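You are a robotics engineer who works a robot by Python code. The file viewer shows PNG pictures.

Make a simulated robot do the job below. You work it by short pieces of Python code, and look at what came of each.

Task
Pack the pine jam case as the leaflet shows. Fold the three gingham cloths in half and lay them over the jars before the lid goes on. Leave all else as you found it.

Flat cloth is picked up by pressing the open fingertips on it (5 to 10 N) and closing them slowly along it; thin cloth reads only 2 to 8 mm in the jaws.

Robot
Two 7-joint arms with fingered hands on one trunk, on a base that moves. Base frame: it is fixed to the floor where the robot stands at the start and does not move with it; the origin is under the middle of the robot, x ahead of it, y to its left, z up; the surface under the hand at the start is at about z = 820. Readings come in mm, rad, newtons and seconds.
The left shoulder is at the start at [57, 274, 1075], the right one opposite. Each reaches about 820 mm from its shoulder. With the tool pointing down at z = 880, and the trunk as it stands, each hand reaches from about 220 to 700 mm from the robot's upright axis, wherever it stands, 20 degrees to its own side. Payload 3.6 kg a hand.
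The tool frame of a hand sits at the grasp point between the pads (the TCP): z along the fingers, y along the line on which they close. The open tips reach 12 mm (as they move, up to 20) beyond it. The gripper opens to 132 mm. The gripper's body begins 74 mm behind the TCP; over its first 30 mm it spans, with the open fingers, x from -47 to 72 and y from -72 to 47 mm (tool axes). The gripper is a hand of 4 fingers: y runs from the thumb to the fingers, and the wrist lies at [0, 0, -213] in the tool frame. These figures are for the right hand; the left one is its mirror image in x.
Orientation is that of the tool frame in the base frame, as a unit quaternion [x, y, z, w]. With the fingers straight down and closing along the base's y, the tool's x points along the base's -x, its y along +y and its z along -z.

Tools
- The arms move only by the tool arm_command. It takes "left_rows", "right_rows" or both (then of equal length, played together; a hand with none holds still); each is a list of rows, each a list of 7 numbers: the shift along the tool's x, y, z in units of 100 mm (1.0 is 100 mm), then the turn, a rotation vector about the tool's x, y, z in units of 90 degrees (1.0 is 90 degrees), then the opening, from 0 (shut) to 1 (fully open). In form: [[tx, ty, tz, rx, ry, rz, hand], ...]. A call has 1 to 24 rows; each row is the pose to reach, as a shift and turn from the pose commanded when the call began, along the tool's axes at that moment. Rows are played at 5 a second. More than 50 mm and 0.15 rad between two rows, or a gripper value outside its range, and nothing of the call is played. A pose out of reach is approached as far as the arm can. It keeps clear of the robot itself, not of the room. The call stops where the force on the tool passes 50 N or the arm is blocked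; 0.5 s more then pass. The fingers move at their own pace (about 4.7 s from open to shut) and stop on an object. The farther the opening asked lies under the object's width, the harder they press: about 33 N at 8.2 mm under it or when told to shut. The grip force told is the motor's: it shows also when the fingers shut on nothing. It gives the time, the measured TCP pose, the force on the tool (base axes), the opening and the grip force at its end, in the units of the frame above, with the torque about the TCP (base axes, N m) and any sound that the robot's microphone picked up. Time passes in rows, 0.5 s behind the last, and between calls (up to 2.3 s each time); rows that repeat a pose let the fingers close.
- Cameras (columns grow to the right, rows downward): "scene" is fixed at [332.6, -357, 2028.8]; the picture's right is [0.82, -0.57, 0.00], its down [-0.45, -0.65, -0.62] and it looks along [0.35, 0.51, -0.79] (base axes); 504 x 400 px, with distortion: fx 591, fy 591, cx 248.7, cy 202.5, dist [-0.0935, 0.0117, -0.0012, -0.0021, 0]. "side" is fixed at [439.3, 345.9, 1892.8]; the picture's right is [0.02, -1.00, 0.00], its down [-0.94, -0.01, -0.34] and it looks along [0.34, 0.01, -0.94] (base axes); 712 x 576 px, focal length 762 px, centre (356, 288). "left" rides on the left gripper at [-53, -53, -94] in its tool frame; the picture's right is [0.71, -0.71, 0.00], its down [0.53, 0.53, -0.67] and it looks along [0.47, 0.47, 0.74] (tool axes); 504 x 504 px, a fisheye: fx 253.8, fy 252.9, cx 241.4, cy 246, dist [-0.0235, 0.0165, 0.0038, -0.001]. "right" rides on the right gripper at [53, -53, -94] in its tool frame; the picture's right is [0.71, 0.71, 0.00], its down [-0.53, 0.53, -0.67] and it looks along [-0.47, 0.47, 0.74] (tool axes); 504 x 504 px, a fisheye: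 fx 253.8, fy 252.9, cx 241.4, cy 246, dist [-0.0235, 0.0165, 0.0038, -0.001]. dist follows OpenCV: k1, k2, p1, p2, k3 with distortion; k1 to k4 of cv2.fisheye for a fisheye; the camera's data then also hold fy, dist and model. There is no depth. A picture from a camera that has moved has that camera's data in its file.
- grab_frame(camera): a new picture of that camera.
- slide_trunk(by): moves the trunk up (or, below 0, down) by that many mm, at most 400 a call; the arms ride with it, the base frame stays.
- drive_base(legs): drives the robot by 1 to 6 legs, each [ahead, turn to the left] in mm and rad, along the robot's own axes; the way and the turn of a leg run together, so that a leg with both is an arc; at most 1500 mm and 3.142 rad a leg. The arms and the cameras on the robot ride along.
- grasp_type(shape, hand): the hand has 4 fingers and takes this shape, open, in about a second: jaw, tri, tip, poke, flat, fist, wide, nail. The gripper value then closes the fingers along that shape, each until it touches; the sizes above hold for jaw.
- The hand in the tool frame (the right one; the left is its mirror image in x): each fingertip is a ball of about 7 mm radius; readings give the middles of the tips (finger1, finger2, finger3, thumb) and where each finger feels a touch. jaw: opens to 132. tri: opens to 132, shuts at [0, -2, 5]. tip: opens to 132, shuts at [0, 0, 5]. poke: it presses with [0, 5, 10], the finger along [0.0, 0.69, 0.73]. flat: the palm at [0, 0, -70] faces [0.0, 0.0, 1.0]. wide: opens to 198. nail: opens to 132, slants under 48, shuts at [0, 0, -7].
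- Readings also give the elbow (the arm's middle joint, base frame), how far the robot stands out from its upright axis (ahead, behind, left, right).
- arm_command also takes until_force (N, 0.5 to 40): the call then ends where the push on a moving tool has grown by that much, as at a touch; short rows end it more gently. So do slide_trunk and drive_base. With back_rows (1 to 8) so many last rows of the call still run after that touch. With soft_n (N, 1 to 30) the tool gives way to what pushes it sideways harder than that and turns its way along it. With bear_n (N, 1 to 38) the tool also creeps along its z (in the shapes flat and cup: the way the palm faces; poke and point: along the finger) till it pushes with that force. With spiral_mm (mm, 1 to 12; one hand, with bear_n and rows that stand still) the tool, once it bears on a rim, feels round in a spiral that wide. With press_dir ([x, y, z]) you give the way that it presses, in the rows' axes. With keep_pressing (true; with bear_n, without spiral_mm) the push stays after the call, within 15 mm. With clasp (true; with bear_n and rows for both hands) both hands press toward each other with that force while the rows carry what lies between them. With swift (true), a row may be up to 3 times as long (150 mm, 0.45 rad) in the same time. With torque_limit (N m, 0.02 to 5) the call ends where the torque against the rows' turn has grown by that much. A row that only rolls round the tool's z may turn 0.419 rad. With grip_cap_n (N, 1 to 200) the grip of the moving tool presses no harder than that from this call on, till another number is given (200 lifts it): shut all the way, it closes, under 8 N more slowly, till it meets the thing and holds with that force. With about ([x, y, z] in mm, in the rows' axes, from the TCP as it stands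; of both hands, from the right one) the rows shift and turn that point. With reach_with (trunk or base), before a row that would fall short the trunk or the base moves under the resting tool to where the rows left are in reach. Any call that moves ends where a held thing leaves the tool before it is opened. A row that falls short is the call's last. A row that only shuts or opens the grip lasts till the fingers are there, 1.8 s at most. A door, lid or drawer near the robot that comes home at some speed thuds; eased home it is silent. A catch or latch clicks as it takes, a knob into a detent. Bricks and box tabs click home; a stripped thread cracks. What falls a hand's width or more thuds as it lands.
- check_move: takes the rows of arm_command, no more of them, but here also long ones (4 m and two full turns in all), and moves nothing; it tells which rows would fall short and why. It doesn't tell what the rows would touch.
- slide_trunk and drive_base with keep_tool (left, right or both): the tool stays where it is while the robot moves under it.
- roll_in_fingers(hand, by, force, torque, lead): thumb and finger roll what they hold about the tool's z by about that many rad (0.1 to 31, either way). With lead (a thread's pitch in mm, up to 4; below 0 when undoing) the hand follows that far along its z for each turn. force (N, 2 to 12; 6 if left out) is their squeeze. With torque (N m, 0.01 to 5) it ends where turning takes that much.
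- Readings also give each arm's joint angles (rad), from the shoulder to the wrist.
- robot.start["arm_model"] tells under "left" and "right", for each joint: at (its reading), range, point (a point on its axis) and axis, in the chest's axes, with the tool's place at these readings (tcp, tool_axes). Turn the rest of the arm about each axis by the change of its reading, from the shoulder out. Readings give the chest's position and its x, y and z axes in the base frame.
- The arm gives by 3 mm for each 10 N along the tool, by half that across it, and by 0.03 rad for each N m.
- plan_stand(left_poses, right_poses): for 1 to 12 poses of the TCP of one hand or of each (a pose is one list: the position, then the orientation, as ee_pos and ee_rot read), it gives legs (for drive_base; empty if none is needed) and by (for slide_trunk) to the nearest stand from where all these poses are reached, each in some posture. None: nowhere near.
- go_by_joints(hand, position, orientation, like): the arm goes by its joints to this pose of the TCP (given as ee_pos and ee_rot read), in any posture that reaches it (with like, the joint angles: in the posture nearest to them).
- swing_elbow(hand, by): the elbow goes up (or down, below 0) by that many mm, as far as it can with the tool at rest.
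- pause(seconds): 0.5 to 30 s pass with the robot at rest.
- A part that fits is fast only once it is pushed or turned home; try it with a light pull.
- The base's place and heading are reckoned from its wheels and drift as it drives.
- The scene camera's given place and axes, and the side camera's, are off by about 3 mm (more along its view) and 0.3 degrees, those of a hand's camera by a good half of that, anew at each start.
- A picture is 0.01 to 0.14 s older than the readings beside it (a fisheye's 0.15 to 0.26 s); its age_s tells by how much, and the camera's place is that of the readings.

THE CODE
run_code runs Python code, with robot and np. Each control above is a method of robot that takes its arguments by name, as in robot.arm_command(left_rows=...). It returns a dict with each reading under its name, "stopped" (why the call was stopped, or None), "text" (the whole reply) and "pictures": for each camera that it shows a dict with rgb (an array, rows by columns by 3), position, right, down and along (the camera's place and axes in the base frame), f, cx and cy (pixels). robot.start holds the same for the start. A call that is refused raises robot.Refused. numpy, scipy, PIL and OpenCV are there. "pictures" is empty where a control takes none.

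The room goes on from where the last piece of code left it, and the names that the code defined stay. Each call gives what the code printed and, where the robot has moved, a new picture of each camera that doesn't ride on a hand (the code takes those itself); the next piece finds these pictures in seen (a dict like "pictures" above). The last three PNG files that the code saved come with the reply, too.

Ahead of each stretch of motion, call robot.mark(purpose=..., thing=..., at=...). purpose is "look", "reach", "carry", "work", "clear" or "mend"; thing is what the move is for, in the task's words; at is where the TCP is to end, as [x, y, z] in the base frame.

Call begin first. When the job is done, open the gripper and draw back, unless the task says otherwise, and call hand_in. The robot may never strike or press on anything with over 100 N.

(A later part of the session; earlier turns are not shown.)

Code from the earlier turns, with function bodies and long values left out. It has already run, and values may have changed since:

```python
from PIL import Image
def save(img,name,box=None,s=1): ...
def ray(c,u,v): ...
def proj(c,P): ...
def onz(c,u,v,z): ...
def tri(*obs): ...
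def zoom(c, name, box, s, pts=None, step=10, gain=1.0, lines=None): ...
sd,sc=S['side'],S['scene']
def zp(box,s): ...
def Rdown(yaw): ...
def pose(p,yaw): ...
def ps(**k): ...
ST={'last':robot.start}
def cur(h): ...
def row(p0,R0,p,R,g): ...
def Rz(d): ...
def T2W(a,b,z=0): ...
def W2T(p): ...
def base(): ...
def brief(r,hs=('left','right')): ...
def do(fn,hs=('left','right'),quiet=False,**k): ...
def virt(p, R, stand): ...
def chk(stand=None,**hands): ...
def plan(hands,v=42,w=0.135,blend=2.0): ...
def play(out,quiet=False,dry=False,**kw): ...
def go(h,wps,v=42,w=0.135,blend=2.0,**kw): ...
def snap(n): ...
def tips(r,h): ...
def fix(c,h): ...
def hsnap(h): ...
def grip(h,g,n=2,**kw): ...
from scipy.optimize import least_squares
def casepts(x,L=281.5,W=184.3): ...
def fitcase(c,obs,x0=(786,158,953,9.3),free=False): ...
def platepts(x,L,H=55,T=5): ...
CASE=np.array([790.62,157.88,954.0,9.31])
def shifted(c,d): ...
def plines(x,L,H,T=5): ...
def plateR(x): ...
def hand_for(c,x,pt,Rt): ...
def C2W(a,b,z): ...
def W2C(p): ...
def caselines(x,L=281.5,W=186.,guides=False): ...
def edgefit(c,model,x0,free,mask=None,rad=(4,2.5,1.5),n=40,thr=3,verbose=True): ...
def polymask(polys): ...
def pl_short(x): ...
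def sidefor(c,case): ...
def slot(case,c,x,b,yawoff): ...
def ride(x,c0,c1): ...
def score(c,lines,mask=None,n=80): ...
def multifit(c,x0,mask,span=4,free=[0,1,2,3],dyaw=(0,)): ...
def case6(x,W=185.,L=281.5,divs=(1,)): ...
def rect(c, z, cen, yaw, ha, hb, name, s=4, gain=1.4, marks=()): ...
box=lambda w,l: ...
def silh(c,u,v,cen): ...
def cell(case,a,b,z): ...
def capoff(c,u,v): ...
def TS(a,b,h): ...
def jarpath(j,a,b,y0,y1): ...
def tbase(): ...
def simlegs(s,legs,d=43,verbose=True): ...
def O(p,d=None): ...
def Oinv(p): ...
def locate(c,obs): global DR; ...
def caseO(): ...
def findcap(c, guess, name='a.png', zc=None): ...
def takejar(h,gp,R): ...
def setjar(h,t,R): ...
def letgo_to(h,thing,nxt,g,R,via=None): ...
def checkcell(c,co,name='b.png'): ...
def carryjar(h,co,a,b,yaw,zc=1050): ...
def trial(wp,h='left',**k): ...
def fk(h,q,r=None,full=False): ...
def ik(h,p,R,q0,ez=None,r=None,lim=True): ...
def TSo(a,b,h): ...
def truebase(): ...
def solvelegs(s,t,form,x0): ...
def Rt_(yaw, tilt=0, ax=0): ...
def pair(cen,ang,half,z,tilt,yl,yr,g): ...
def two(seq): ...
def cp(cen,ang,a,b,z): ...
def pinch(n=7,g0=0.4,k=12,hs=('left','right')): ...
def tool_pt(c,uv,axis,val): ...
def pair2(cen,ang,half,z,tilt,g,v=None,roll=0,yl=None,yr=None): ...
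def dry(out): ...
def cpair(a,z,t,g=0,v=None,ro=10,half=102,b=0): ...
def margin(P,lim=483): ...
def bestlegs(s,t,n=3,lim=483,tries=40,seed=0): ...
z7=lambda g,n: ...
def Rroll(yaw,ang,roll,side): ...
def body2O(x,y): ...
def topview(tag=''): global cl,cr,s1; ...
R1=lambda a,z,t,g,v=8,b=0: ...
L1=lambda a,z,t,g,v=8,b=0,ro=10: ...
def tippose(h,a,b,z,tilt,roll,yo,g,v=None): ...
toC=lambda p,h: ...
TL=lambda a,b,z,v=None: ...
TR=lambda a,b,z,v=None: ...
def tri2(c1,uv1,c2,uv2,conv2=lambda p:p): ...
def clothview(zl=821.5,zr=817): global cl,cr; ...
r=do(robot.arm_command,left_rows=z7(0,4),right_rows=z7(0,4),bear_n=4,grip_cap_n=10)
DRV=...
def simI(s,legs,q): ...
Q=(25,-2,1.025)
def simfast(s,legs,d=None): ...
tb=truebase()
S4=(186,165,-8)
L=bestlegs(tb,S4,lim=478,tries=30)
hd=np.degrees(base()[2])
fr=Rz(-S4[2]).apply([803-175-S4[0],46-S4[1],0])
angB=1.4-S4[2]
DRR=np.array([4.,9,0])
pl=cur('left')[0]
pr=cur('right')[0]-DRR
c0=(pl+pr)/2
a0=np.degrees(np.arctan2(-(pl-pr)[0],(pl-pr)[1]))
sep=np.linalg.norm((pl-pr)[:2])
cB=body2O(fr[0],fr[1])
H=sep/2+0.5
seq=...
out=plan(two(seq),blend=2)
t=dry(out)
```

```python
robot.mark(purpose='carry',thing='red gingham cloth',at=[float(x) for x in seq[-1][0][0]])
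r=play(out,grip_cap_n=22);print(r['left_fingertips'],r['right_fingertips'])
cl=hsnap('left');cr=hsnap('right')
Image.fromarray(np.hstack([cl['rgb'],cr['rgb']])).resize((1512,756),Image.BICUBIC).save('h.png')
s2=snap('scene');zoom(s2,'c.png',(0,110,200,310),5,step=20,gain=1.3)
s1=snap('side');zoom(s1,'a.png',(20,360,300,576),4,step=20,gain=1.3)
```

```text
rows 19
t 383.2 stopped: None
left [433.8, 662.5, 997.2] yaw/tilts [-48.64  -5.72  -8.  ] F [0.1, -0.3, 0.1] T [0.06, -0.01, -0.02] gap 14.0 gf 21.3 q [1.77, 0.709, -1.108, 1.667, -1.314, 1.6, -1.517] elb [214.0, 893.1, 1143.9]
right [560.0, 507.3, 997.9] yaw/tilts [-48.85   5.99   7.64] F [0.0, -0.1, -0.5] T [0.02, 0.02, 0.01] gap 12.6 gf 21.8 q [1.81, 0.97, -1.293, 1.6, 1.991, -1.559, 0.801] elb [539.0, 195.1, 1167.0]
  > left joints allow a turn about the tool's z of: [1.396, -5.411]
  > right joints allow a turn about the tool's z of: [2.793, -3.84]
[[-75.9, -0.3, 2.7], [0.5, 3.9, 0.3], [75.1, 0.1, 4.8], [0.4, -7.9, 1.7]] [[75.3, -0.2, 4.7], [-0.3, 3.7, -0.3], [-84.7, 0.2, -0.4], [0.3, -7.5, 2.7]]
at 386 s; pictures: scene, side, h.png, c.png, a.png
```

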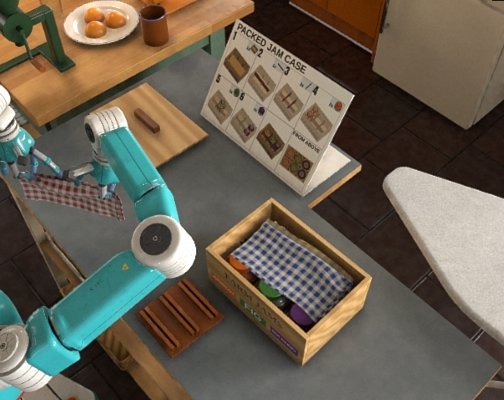

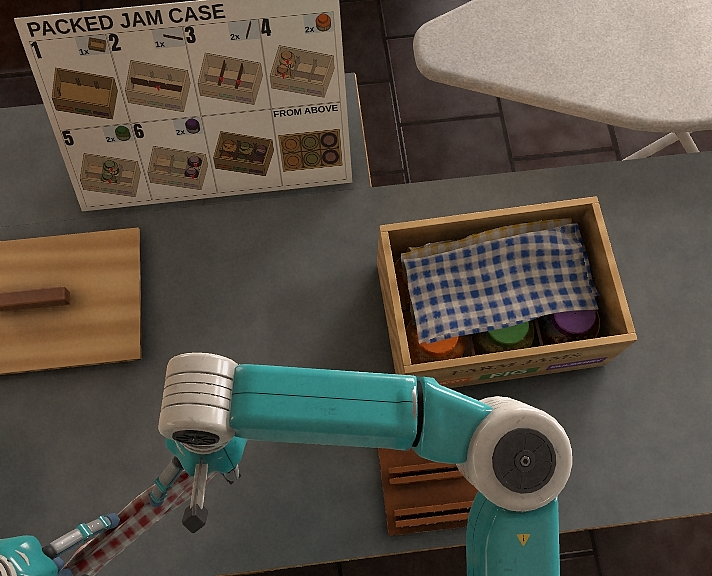

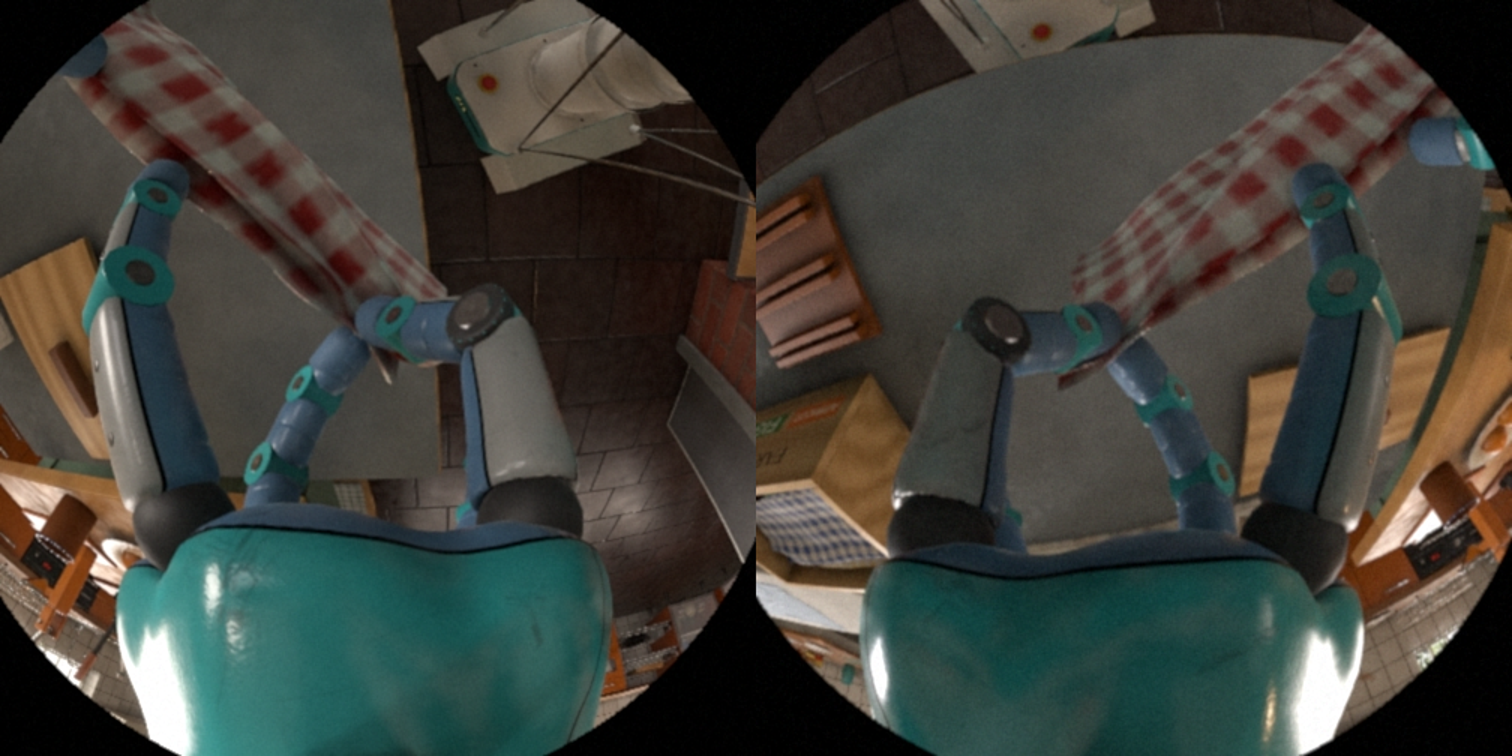

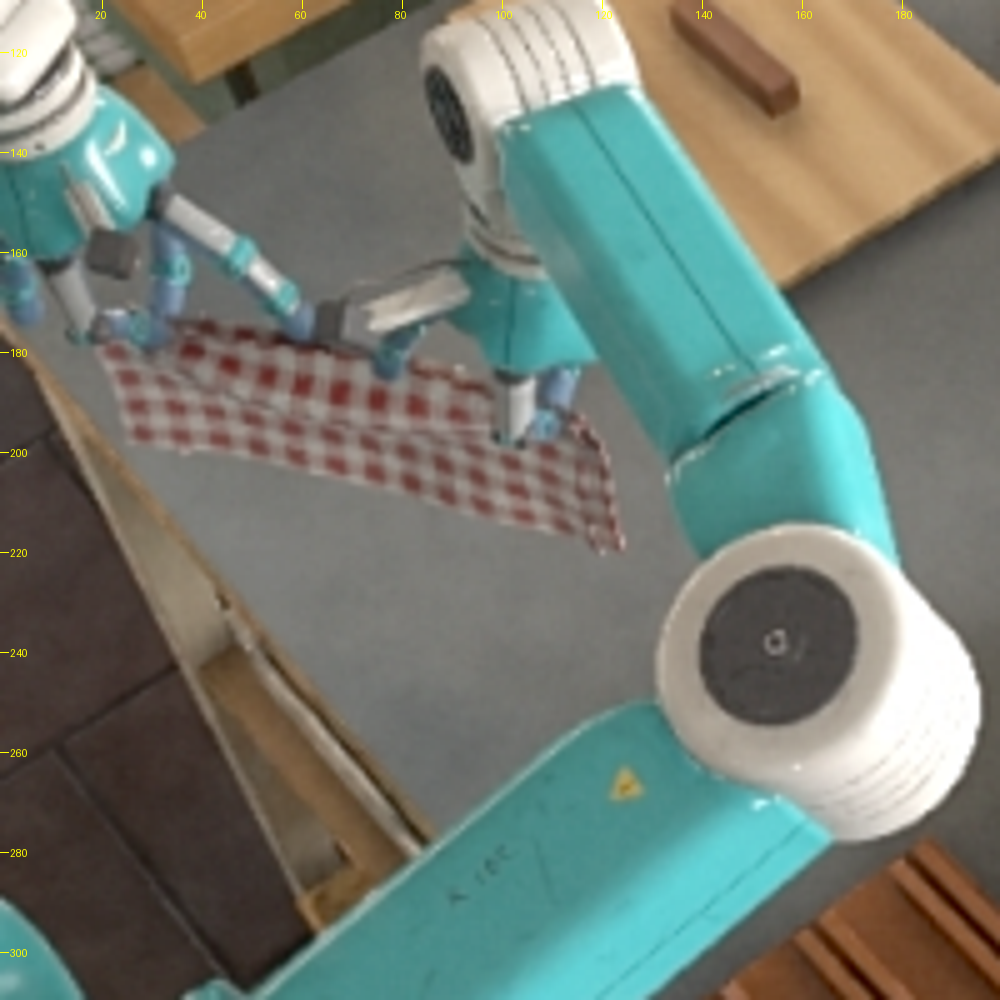

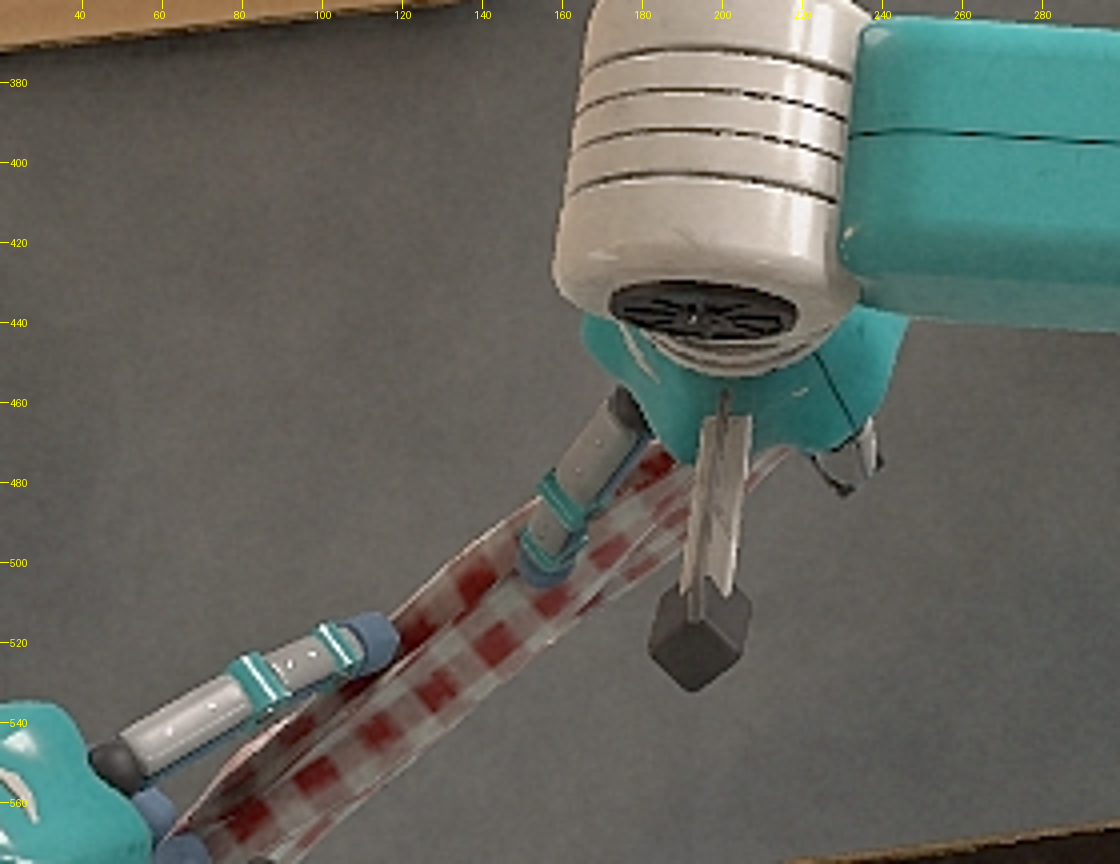

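```python
legs=L[0];P=simI(tb,legs,Q)
ends=[Rz(angB).apply([0,s*135,0])+[fr[0],fr[1],0] for s in (1,-1)]
mx=max((P[:,0]+e[0]*np.cos(P[:,2])-e[1]*np.sin(P[:,2])).max() for e in ends);print('cloth max a',mx,'base min a',P[:,0].min())
if mx<690:
    robot.mark(purpose='carry',thing='red gingham cloth',at=[float(x) for x in cell(caseO(),-175,103,1000)])
    r=do(robot.drive_base,legs=legs);print(truebase())
    cl=hsnap('left');cr=hsnap('right')
    CO=caseO();print(CO);DRR=np.array([9.,10,0])
    mk=box(185.5/2,281.5/2)+box(205.5/2,301.5/2)
    rect(cl,954,CO[:2],CO[3],130,190,'a.png',s=3,gain=1.5,marks=mk)
    rect(cr,954,CO[:2]+DRR[:2],CO[3],130,190,'b.png',s=3,gain=1.5,marks=mk)
```

```text
cloth max a 631.2984633574789 base min a -99.67343320209446
t 393.0 stopped: None
left [590.1, 191.5, 997.2] yaw/tilts [-78.58  -0.83  -9.87] F [0.0, -0.2, 0.1] T [0.03, -0.02, -0.03] gap 13.8 gf 22.0 q [1.768, 0.71, -1.107, 1.665, -1.314, 1.602, -1.518] elb [515.9, 500.8, 1144.1]
right [621.7, -6.3, 998.1] yaw/tilts [-78.69   1.07   9.92] F [-0.4, 0.1, -0.4] T [0.01, -0.05, 0.0] gap 12.6 gf 21.8 q [1.82, 0.974, -1.311, 1.602, 1.998, -1.545, 0.796] elb [443.9, -266.1, 1170.0]
[174.2  151.61  -8.77]
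[783.71 134.51 954.     7.55]
at 394 s; pictures: scene, side, a.png, b.png
```

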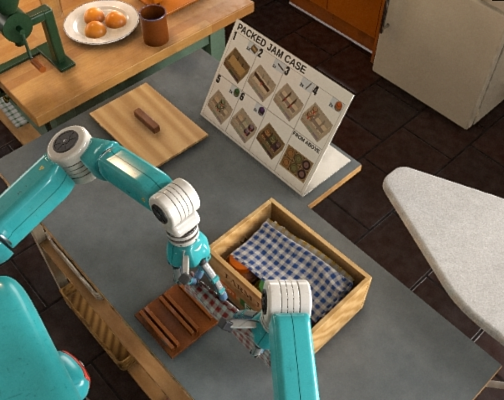

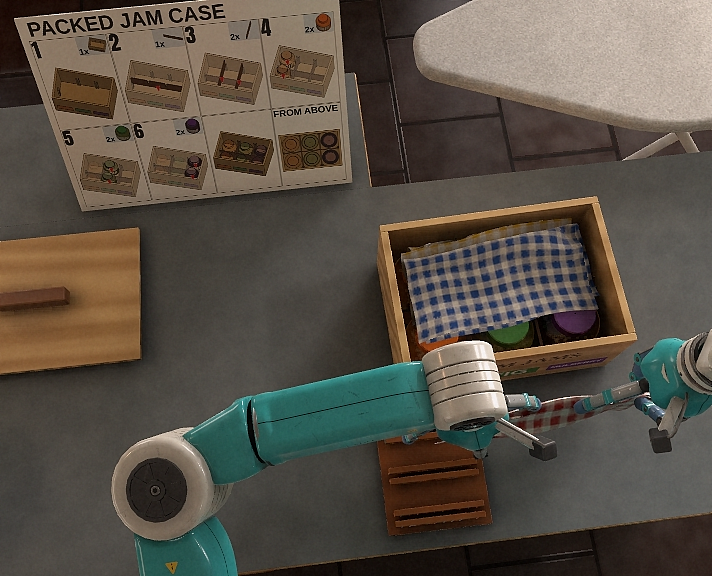

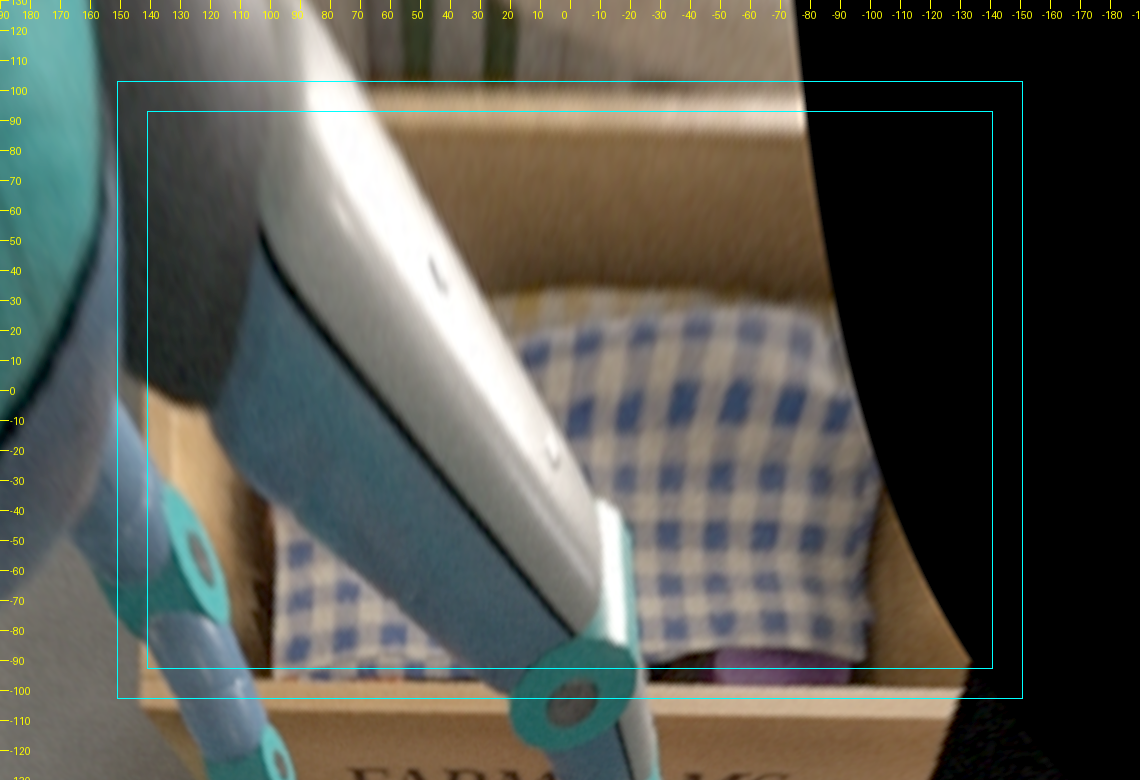

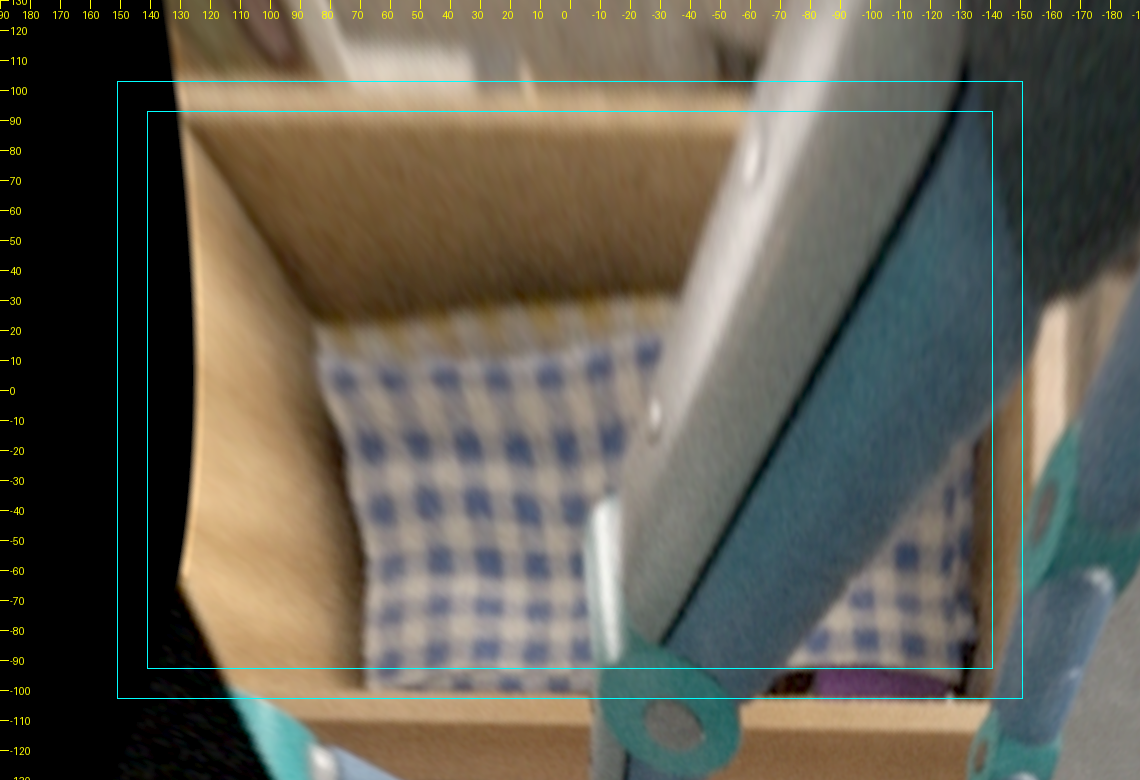

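```python
CO[:2]=cell(CO,-5.5,-9.5,0)[:2];CO[3]-=0.8;DRR=np.array([8.,5,0]);H=103
DR=np.array([CO[0]-CASE[0],CO[1]-CASE[1],CO[3]-CASE[3]]);print(truebase())
ok=False
for T in (8,11,14,17,20):
    seq=[cpair(-100,990,T*.25,v=24,half=H,b=-2),cpair(-30,976,T*.65,v=20,half=H,b=-2),cpair(4,963,T*.9,v=14,half=H,b=-2),cpair(18,945,T,v=10,half=H,b=-2)]
    out=plan(two(seq),blend=2.0);t=dry(out);print(T,len(out['left']),t)
    if t.startswith('every'):
        t2=dry(plan(two(seq+[cpair(32,946,T+3,half=H),cpair(44,956,T+6,half=H)]),blend=1));print(t2)
        if t2.startswith('every'): ok=True;break
if ok:
    robot.mark(purpose='carry',thing='red gingham cloth',at=[float(x) for x in seq[-1][0][0]])
    r=play(out)
    topview()
```

```text
[177.95 152.53  -7.97]
8 14 right hand would fall short: row 11, 12, 13, 14 (row 11: the arm is stretched; short by 4.0 mm and 0.0 rad; no clear posture reach
11 14 every row is in reach
right hand would fall short: row 14 (row 14: the arm is stretched; short by 19.0 mm and 0.07 rad; no clear posture reaches the las
14 14 every row is in reach
every row is in reach
rows 14
t 397.6 stopped: None
left [785.3, 226.6, 945.2] yaw/tilts [-78.06 -15.21  -8.36] F [-0.1, -0.2, 0.3] T [0.02, -0.02, -0.02] gap 13.8 gf 22.0 q [1.716, 0.562, -1.223, 1.049, -1.609, 1.421, -2.018] elb [526.9, 461.0, 1111.0]
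right [817.9, 27.3, 944.5] yaw/tilts [-78.   -12.59  11.34] F [-0.6, -0.1, -0.4] T [0.05, -0.09, -0.02] gap 12.6 gf 21.8 q [1.782, 0.433, -1.351, 0.578, 1.785, -1.384, 0.276] elb [501.0, -115.9, 1117.0]
  > left joints allow a turn about the tool's z of: [0.873, -5.061]
  > right joints allow a turn about the tool's z of: [2.793, -3.316]
at 398 s; pictures: scene, side, d.png, h.png, a2.png
```

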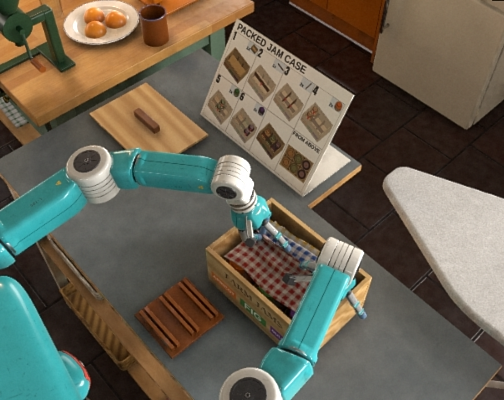

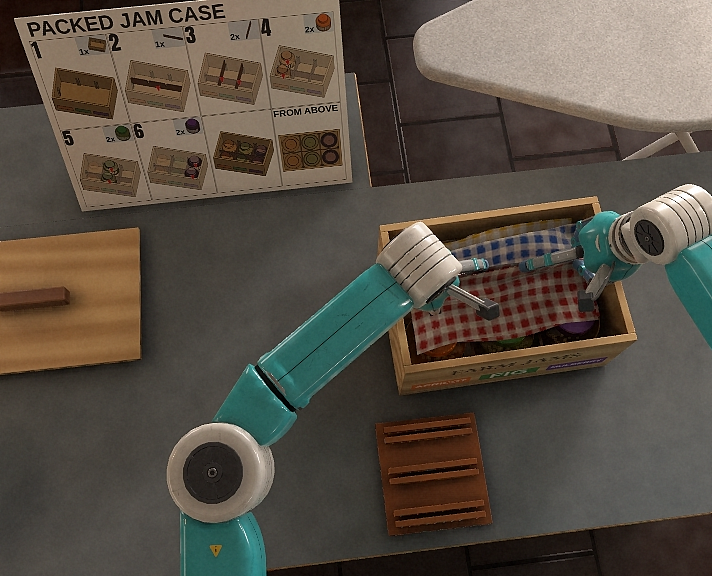

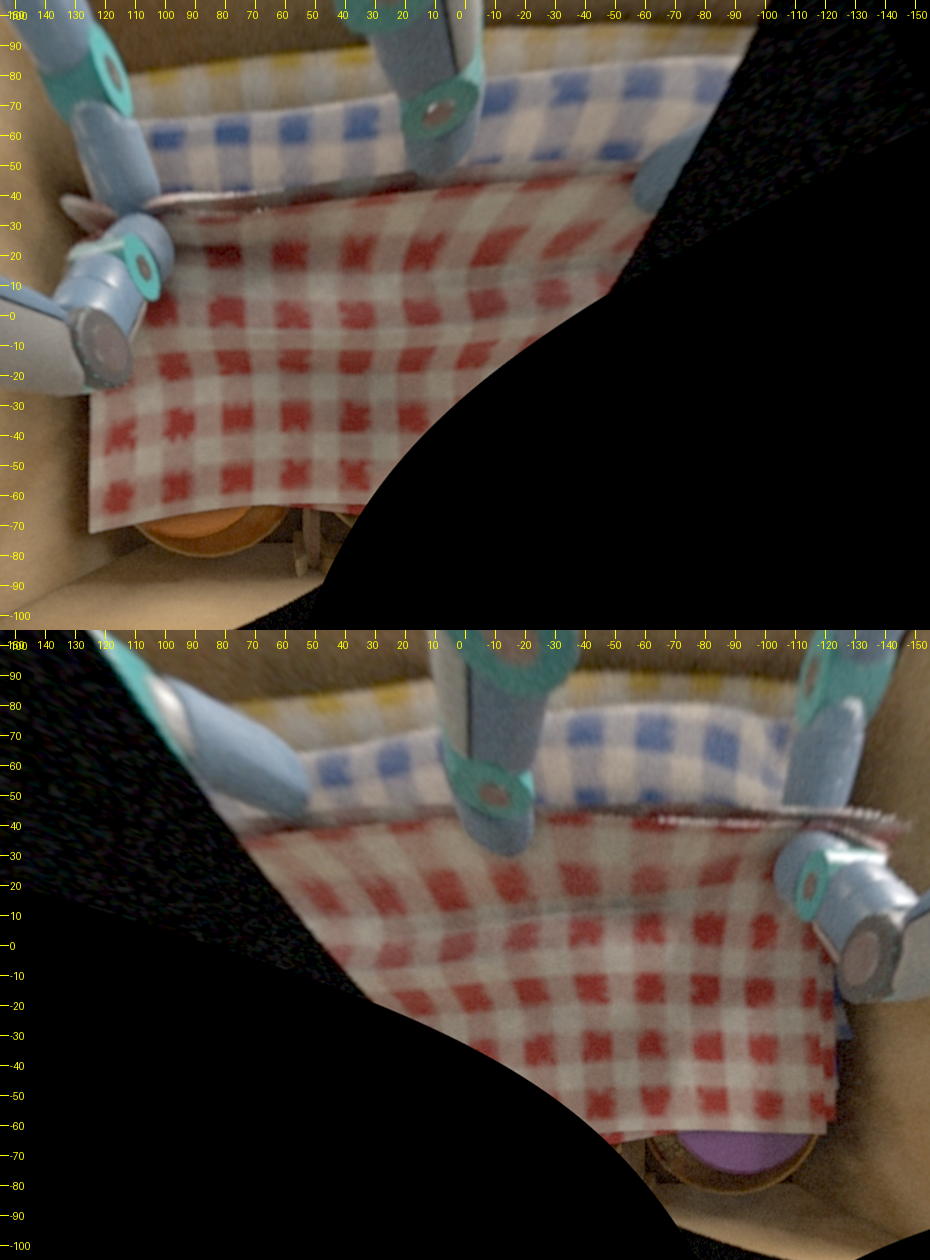

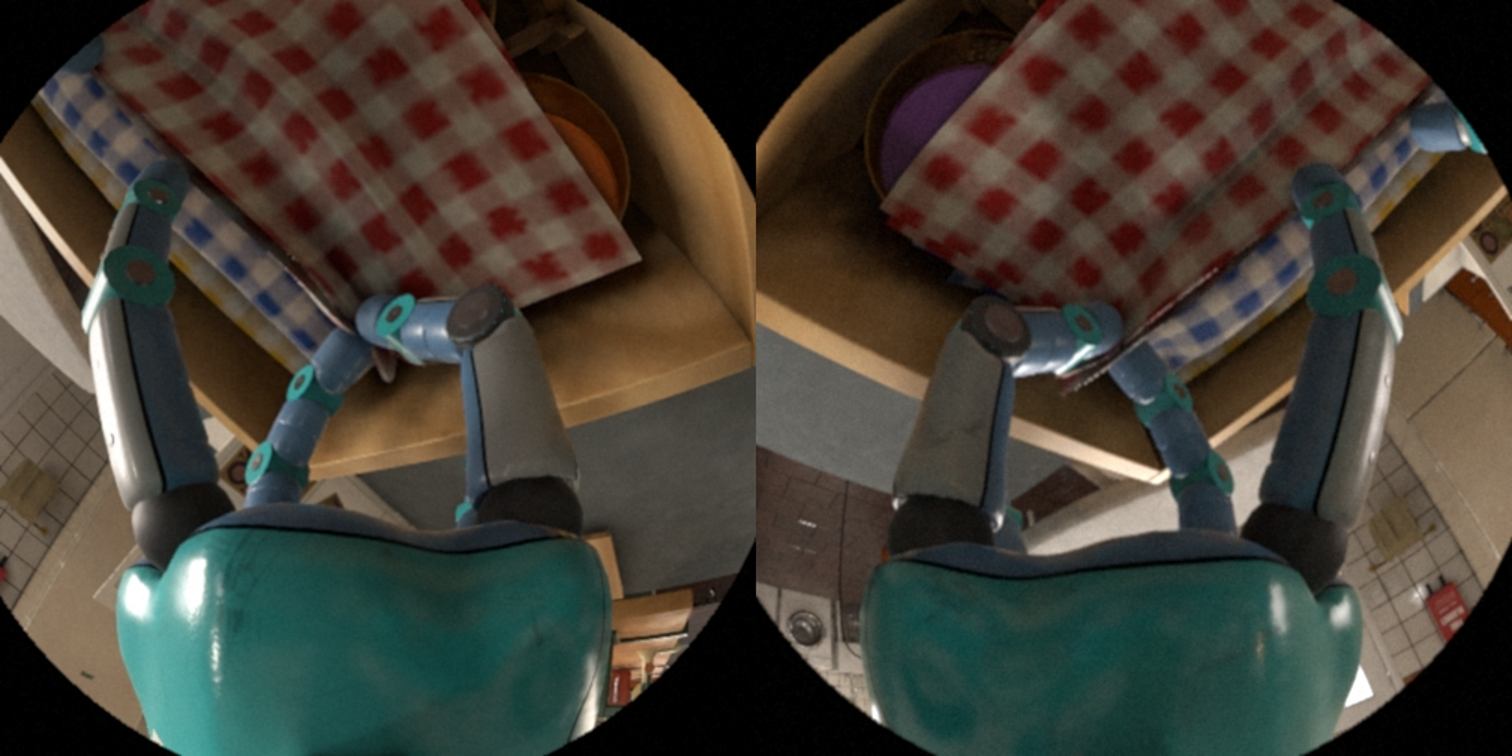

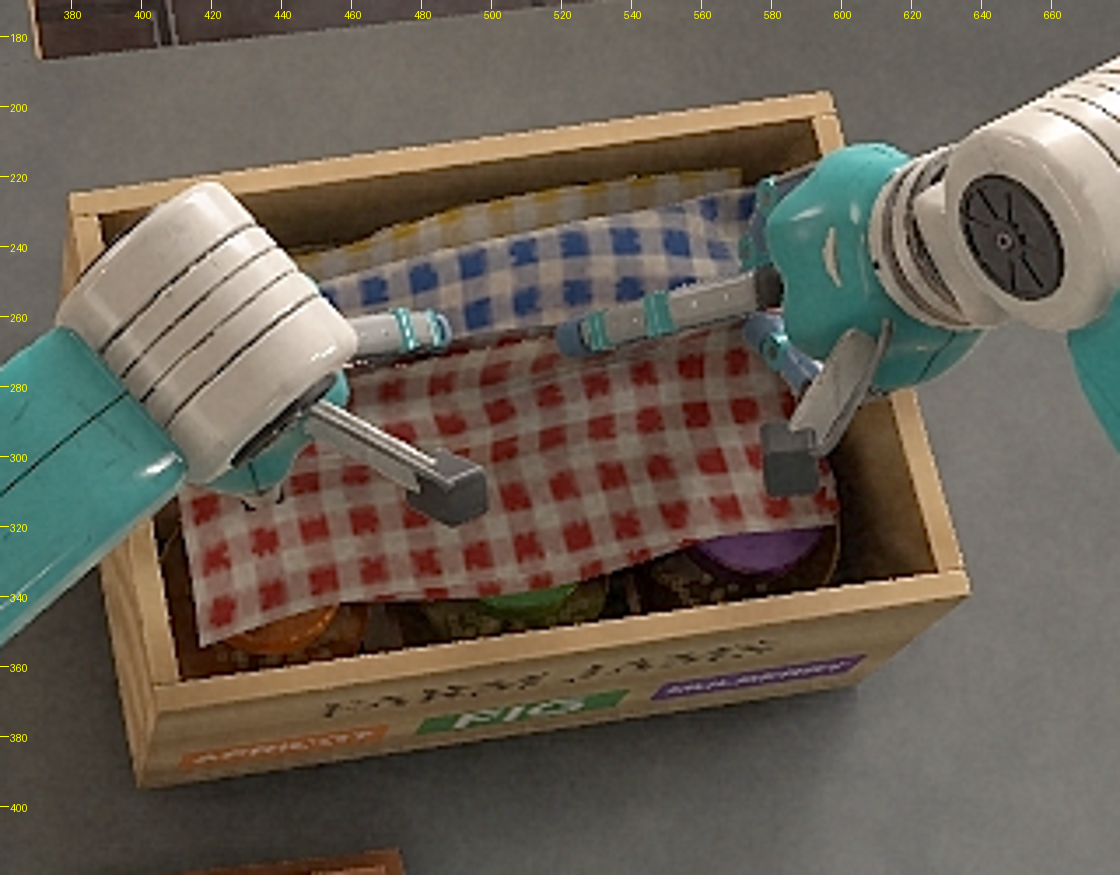

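```python
seq=[cpair(32,945,17,0.12,6,half=H,b=-2),cpair(43,954,20,0.12,8,half=H,b=-2),cpair(43,978,19,0.16,14,half=H,b=-2),cpair(-5,1015,10,0.25,25,ro=8,half=108)]
robot.mark(purpose='clear',thing='red gingham cloth',at=[float(x) for x in seq[-1][0][0]])
r=grip(['left','right'],0.12,n=1)
out=plan(two(seq),blend=1.0);t=dry(out);print(t)
if t.startswith('every'):
    r=play(out)
topview()
```

```text
t 398.5 stopped: None
left [785.2, 226.7, 945.4] yaw/tilts [-78.06 -15.21  -8.36] F [0.0, 0.0, 0.3] T [0.02, 0.0, -0.02] gap 13.7 gf 0.0 q [1.716, 0.562, -1.223, 1.049, -1.609, 1.421, -2.018] elb [526.9, 461.1, 1111.9]
right [817.6, 26.8, 944.8] yaw/tilts [-78.16 -12.7   11.25] F [-0.6, -0.4, -0.4] T [0.05, -0.1, -0.01] gap 14.8 gf 0.0 q [1.782, 0.436, -1.351, 0.581, 1.785, -1.384, 0.278] elb [501.1, -117.1, 1118.0]
  > left_mean force: [-0.08, -0.26, 0.32]
  > right_mean force: [-0.44, -0.14, -0.41]
  > left joints allow a turn about the tool's z of: [0.873, -5.061]
  > right joints allow a turn about the tool's z of: [2.793, -3.316]
left [[-91.9, 0.4, -6.0], [-0.6, 11.4, 4.4], [92.3, -0.7, -5.6], [-0.1, -13.5, 5.3]]
right [[92.4, 0.4, -6.0], [-0.4, 11.8, 4.1], [-91.7, -0.4, -4.6], [-0.2, -12.6, 5.5]]
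every row is in reach
rows 10
t 401.3 stopped: None
left [762.0, 230.8, 1015.4] yaw/tilts [-78.3  -10.9   -6.66] F [-0.1, -0.2, -0.1] T [0.05, -0.03, -0.01] gap 31.1 gf 0.1 q [1.838, 0.56, -1.185, 0.972, -1.51, 1.609, -2.061] elb [520.1, 449.9, 1150.0]
right [794.5, 21.1, 1015.3] yaw/tilts [-78.15  -9.02   9.28] F [-0.3, -0.5, -0.4] T [0.07, -0.07, -0.01] gap 32.2 gf 0.1 q [1.897, 0.419, -1.293, 0.473, 1.78, -1.595, 0.239] elb [493.0, -101.0, 1154.1]
  > left joints allow a turn about the tool's z of: [0.873, -5.061]
  > right joints allow a turn about the tool's z of: [2.793, -3.142]
at 401 s; pictures: scene, side, d.png, h.png, a2.png
```

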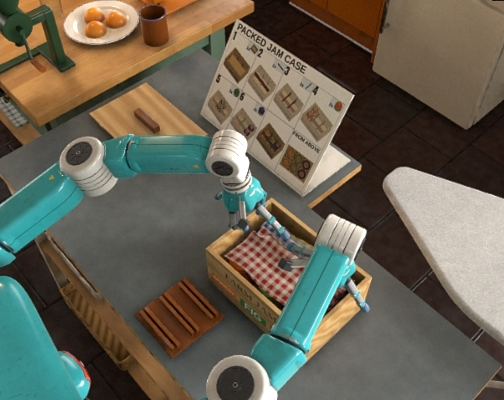

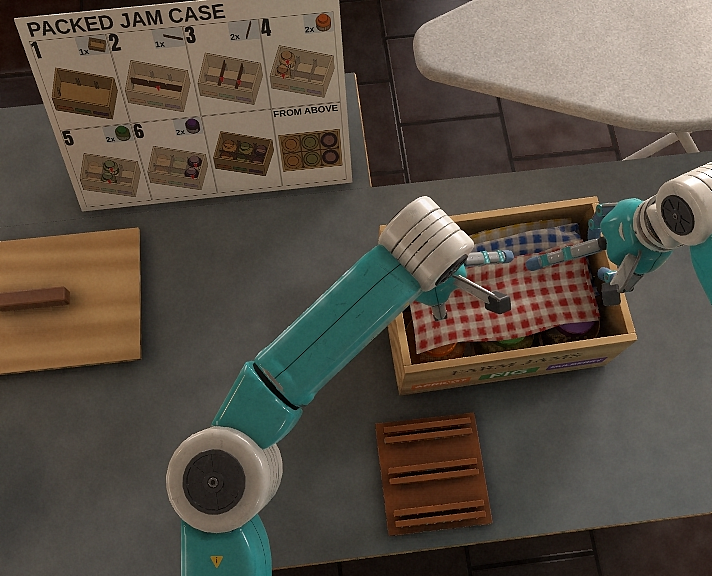

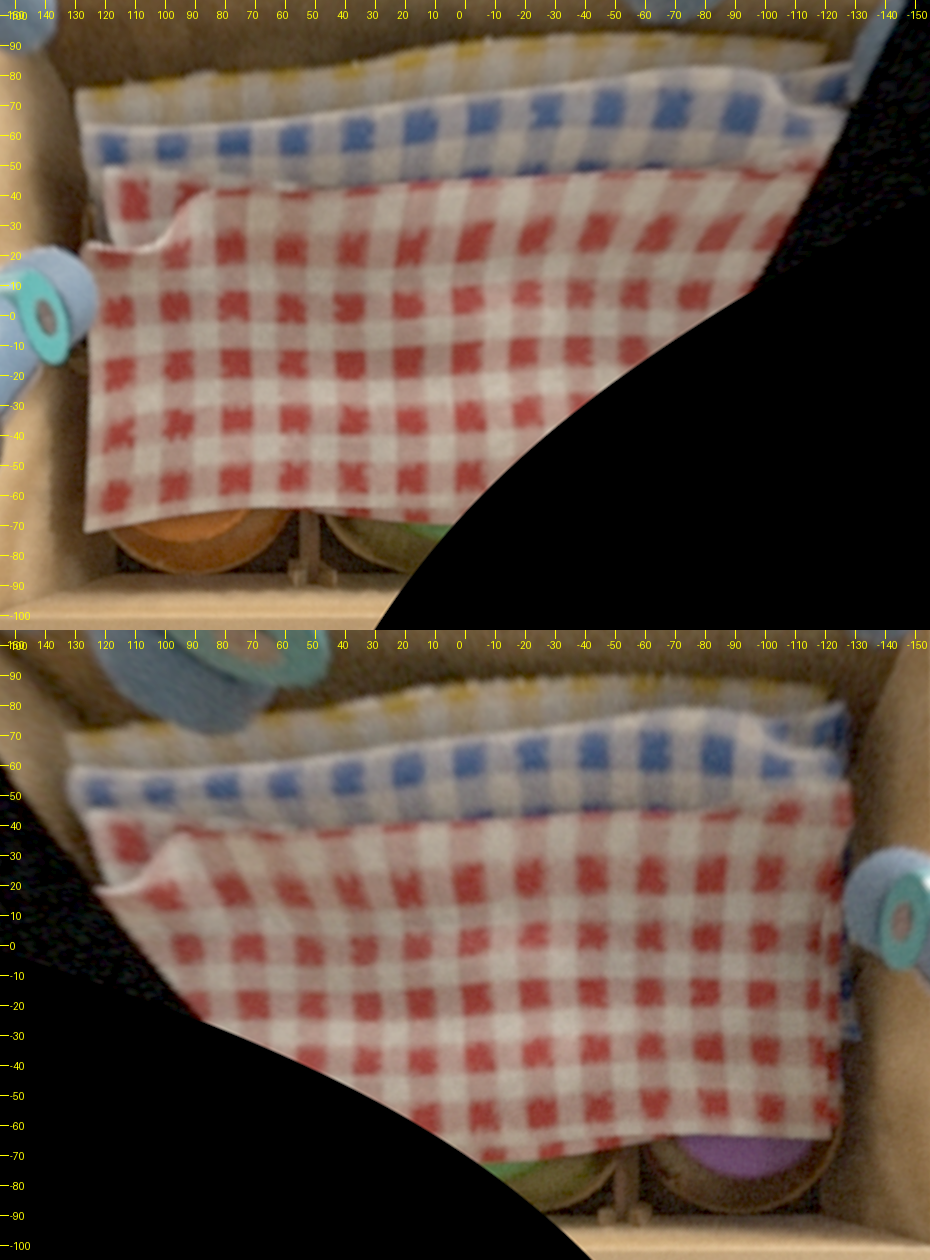

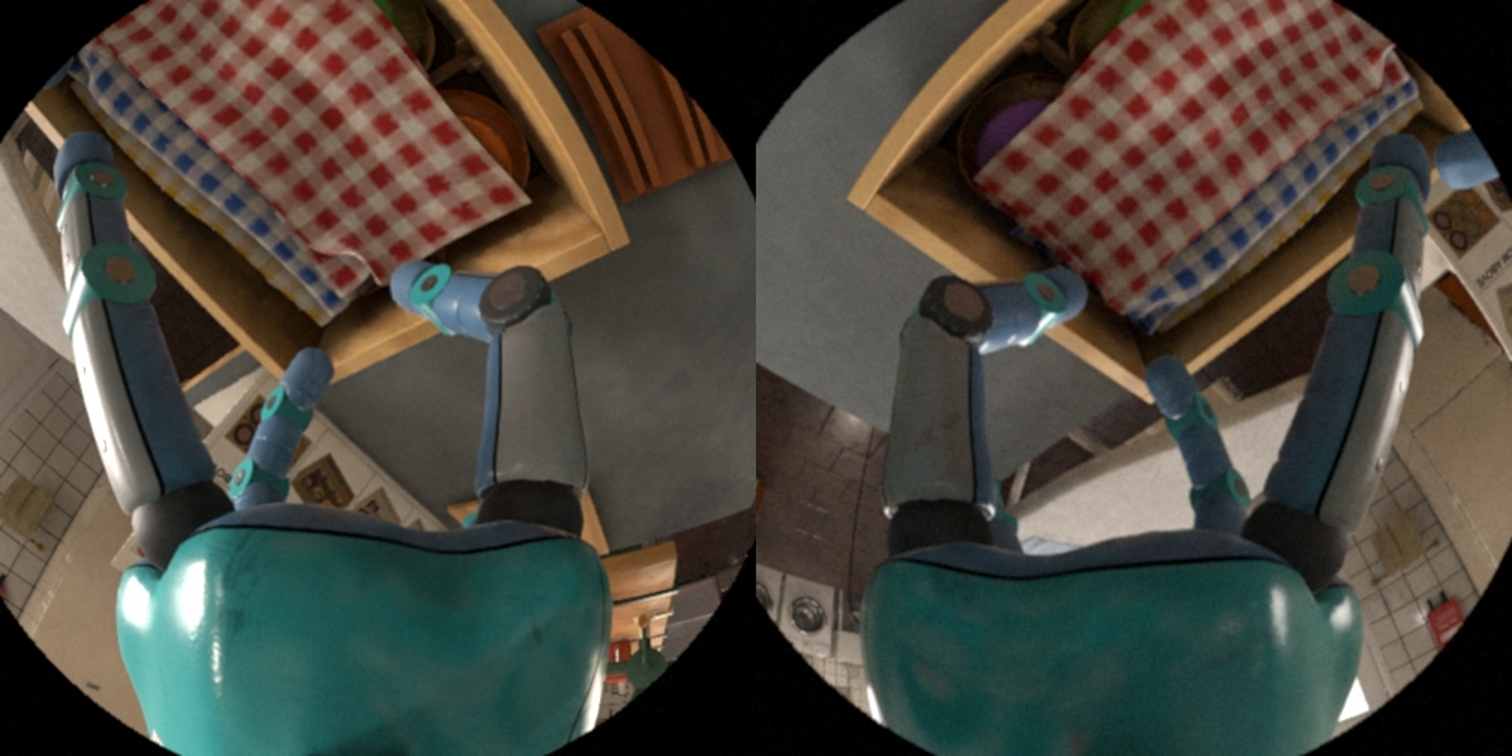

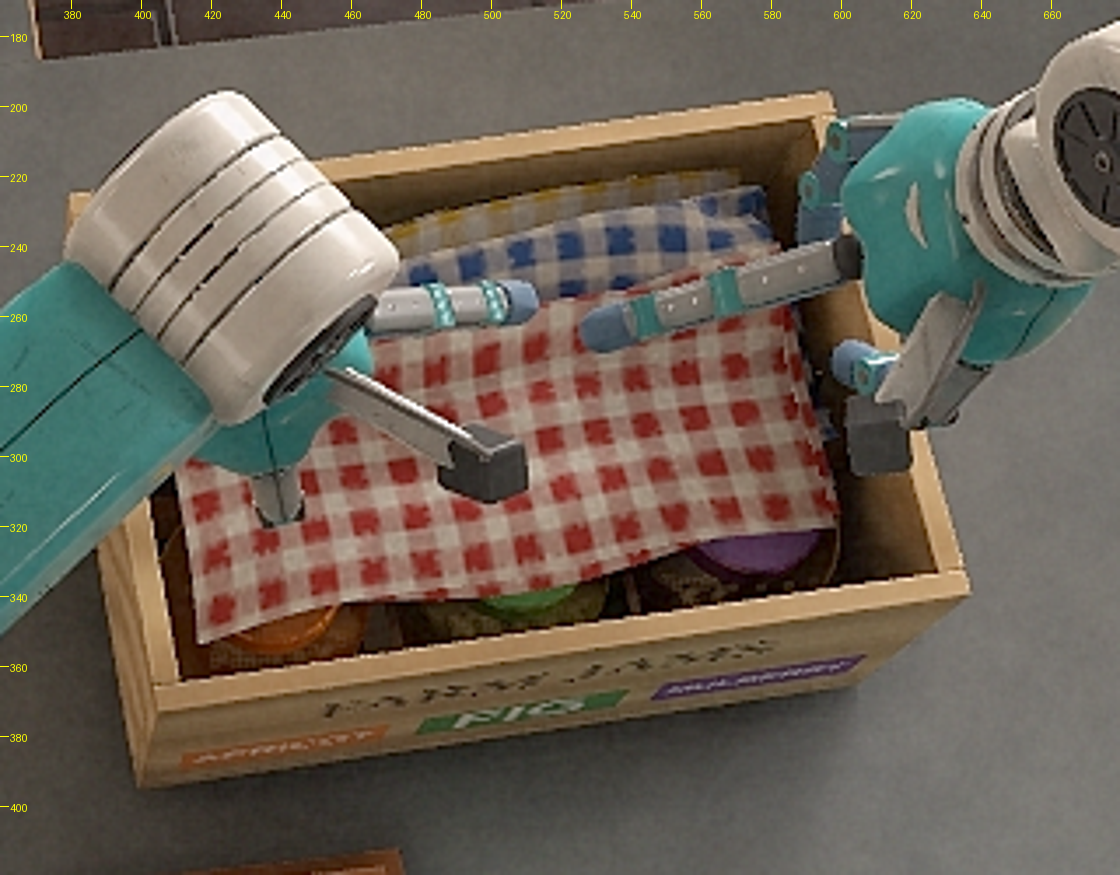

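```python
s1=snap('side');s2=snap('scene')
zoom(s1,'a.png',(0,215,170,385),6,step=20,gain=1.2)
zoom(sc,'b.png',(80,75,215,180),8,step=10,gain=1.2)
LID=np.array([788,818,850.]);LYAW=8.
tb=truebase();print(tb)
def armcheck(S,yo=90):
    Rl=Rt_(LYAW+DR[2]+yo);Rc=Rt_(CO[3]+yo);pl=O(LID);pc=cell(CO,0,0,0)
    st=TSo(*S);p0,R0=cur('left')
    pm=O(T2W(760,450,1010))
    wp=[(pm,Rt_(LYAW+DR[2]+yo-50),1),(np.r_[pl[:2],930],Rl,1),(np.r_[pl[:2],846],Rl,1),(np.r_[pl[:2],1000],Rl,1),((pl+pc)/2*[1,1,0]+[-30,0,1015],Rl,1),(np.r_[pc[:2],1015],Rc,1),(np.r_[pc[:2],970],Rc,1)]
    # intermediate so that the big turn goes the right way round
    pv,Rv=virt(*wp[0][:2],st);y0=np.degrees((Rv*R0.inv()).as_rotvec()[2])%360
    first=((p0+pv)/2,Rz(y0/2)*R0,1)
    rows=[row(p0,R0,*first)]+[row(p0,R0,*virt(p,R,st),g) for p,R,g in wp]
    return robot.check_move(left_rows=rows)['text'].split('\n')[0][:260]
for S in [(140,280,-45),(145,290,-50),(150,300,-55),(140,310,-45),(130,290,-48)]:
    print(S,armcheck(S))
```

```text
[177.95 152.53  -7.97]
(140, 280, -45) left hand would fall short: row 3, 4, 5, 6, 7, 8 (row 3: joint 7 at its end (1 is at the shoulder); short by 154.0 mm and 2.81 rad; another posture of the arm reaches the last pose; with reach_with the robot looks for a place from which the rows are in reach)
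(145, 290, -50) left hand would fall short: row 3, 4, 5, 6, 7, 8 (row 3: joint 7 at its end (1 is at the shoulder); short by 154.0 mm and 2.81 rad; another posture of the arm reaches the last pose; with reach_with the robot looks for a place from which the rows are in reach)
(150, 300, -55) left hand would fall short: row 3, 4, 5, 6, 7, 8 (row 3: joint 2, 7 at its end (1 is at the shoulder); short by 155.0 mm and 2.827 rad; another posture of the arm reaches the last pose; with reach_with the robot looks for a place from which the rows are in rea
(140, 310, -45) left hand would fall short: row 3, 4, 5, 6, 7, 8 (row 3: joint 7 at its end (1 is at the shoulder); short by 151.0 mm and 2.775 rad; no clear posture reaches the last pose from here; it does with the base 100.0 mm ahead and 0.0 to the left; it does with the to
(130, 290, -48) left hand would fall short: row 3, 4, 5, 6, 7, 8 (row 3: joint 7 at its end (1 is at the shoulder); short by 156.0 mm and 2.845 rad; another posture of the arm reaches the last pose; with reach_with the robot looks for a place from which the rows are in reach)
at 401 s; pictures: scene, side, a.png, b.png
```

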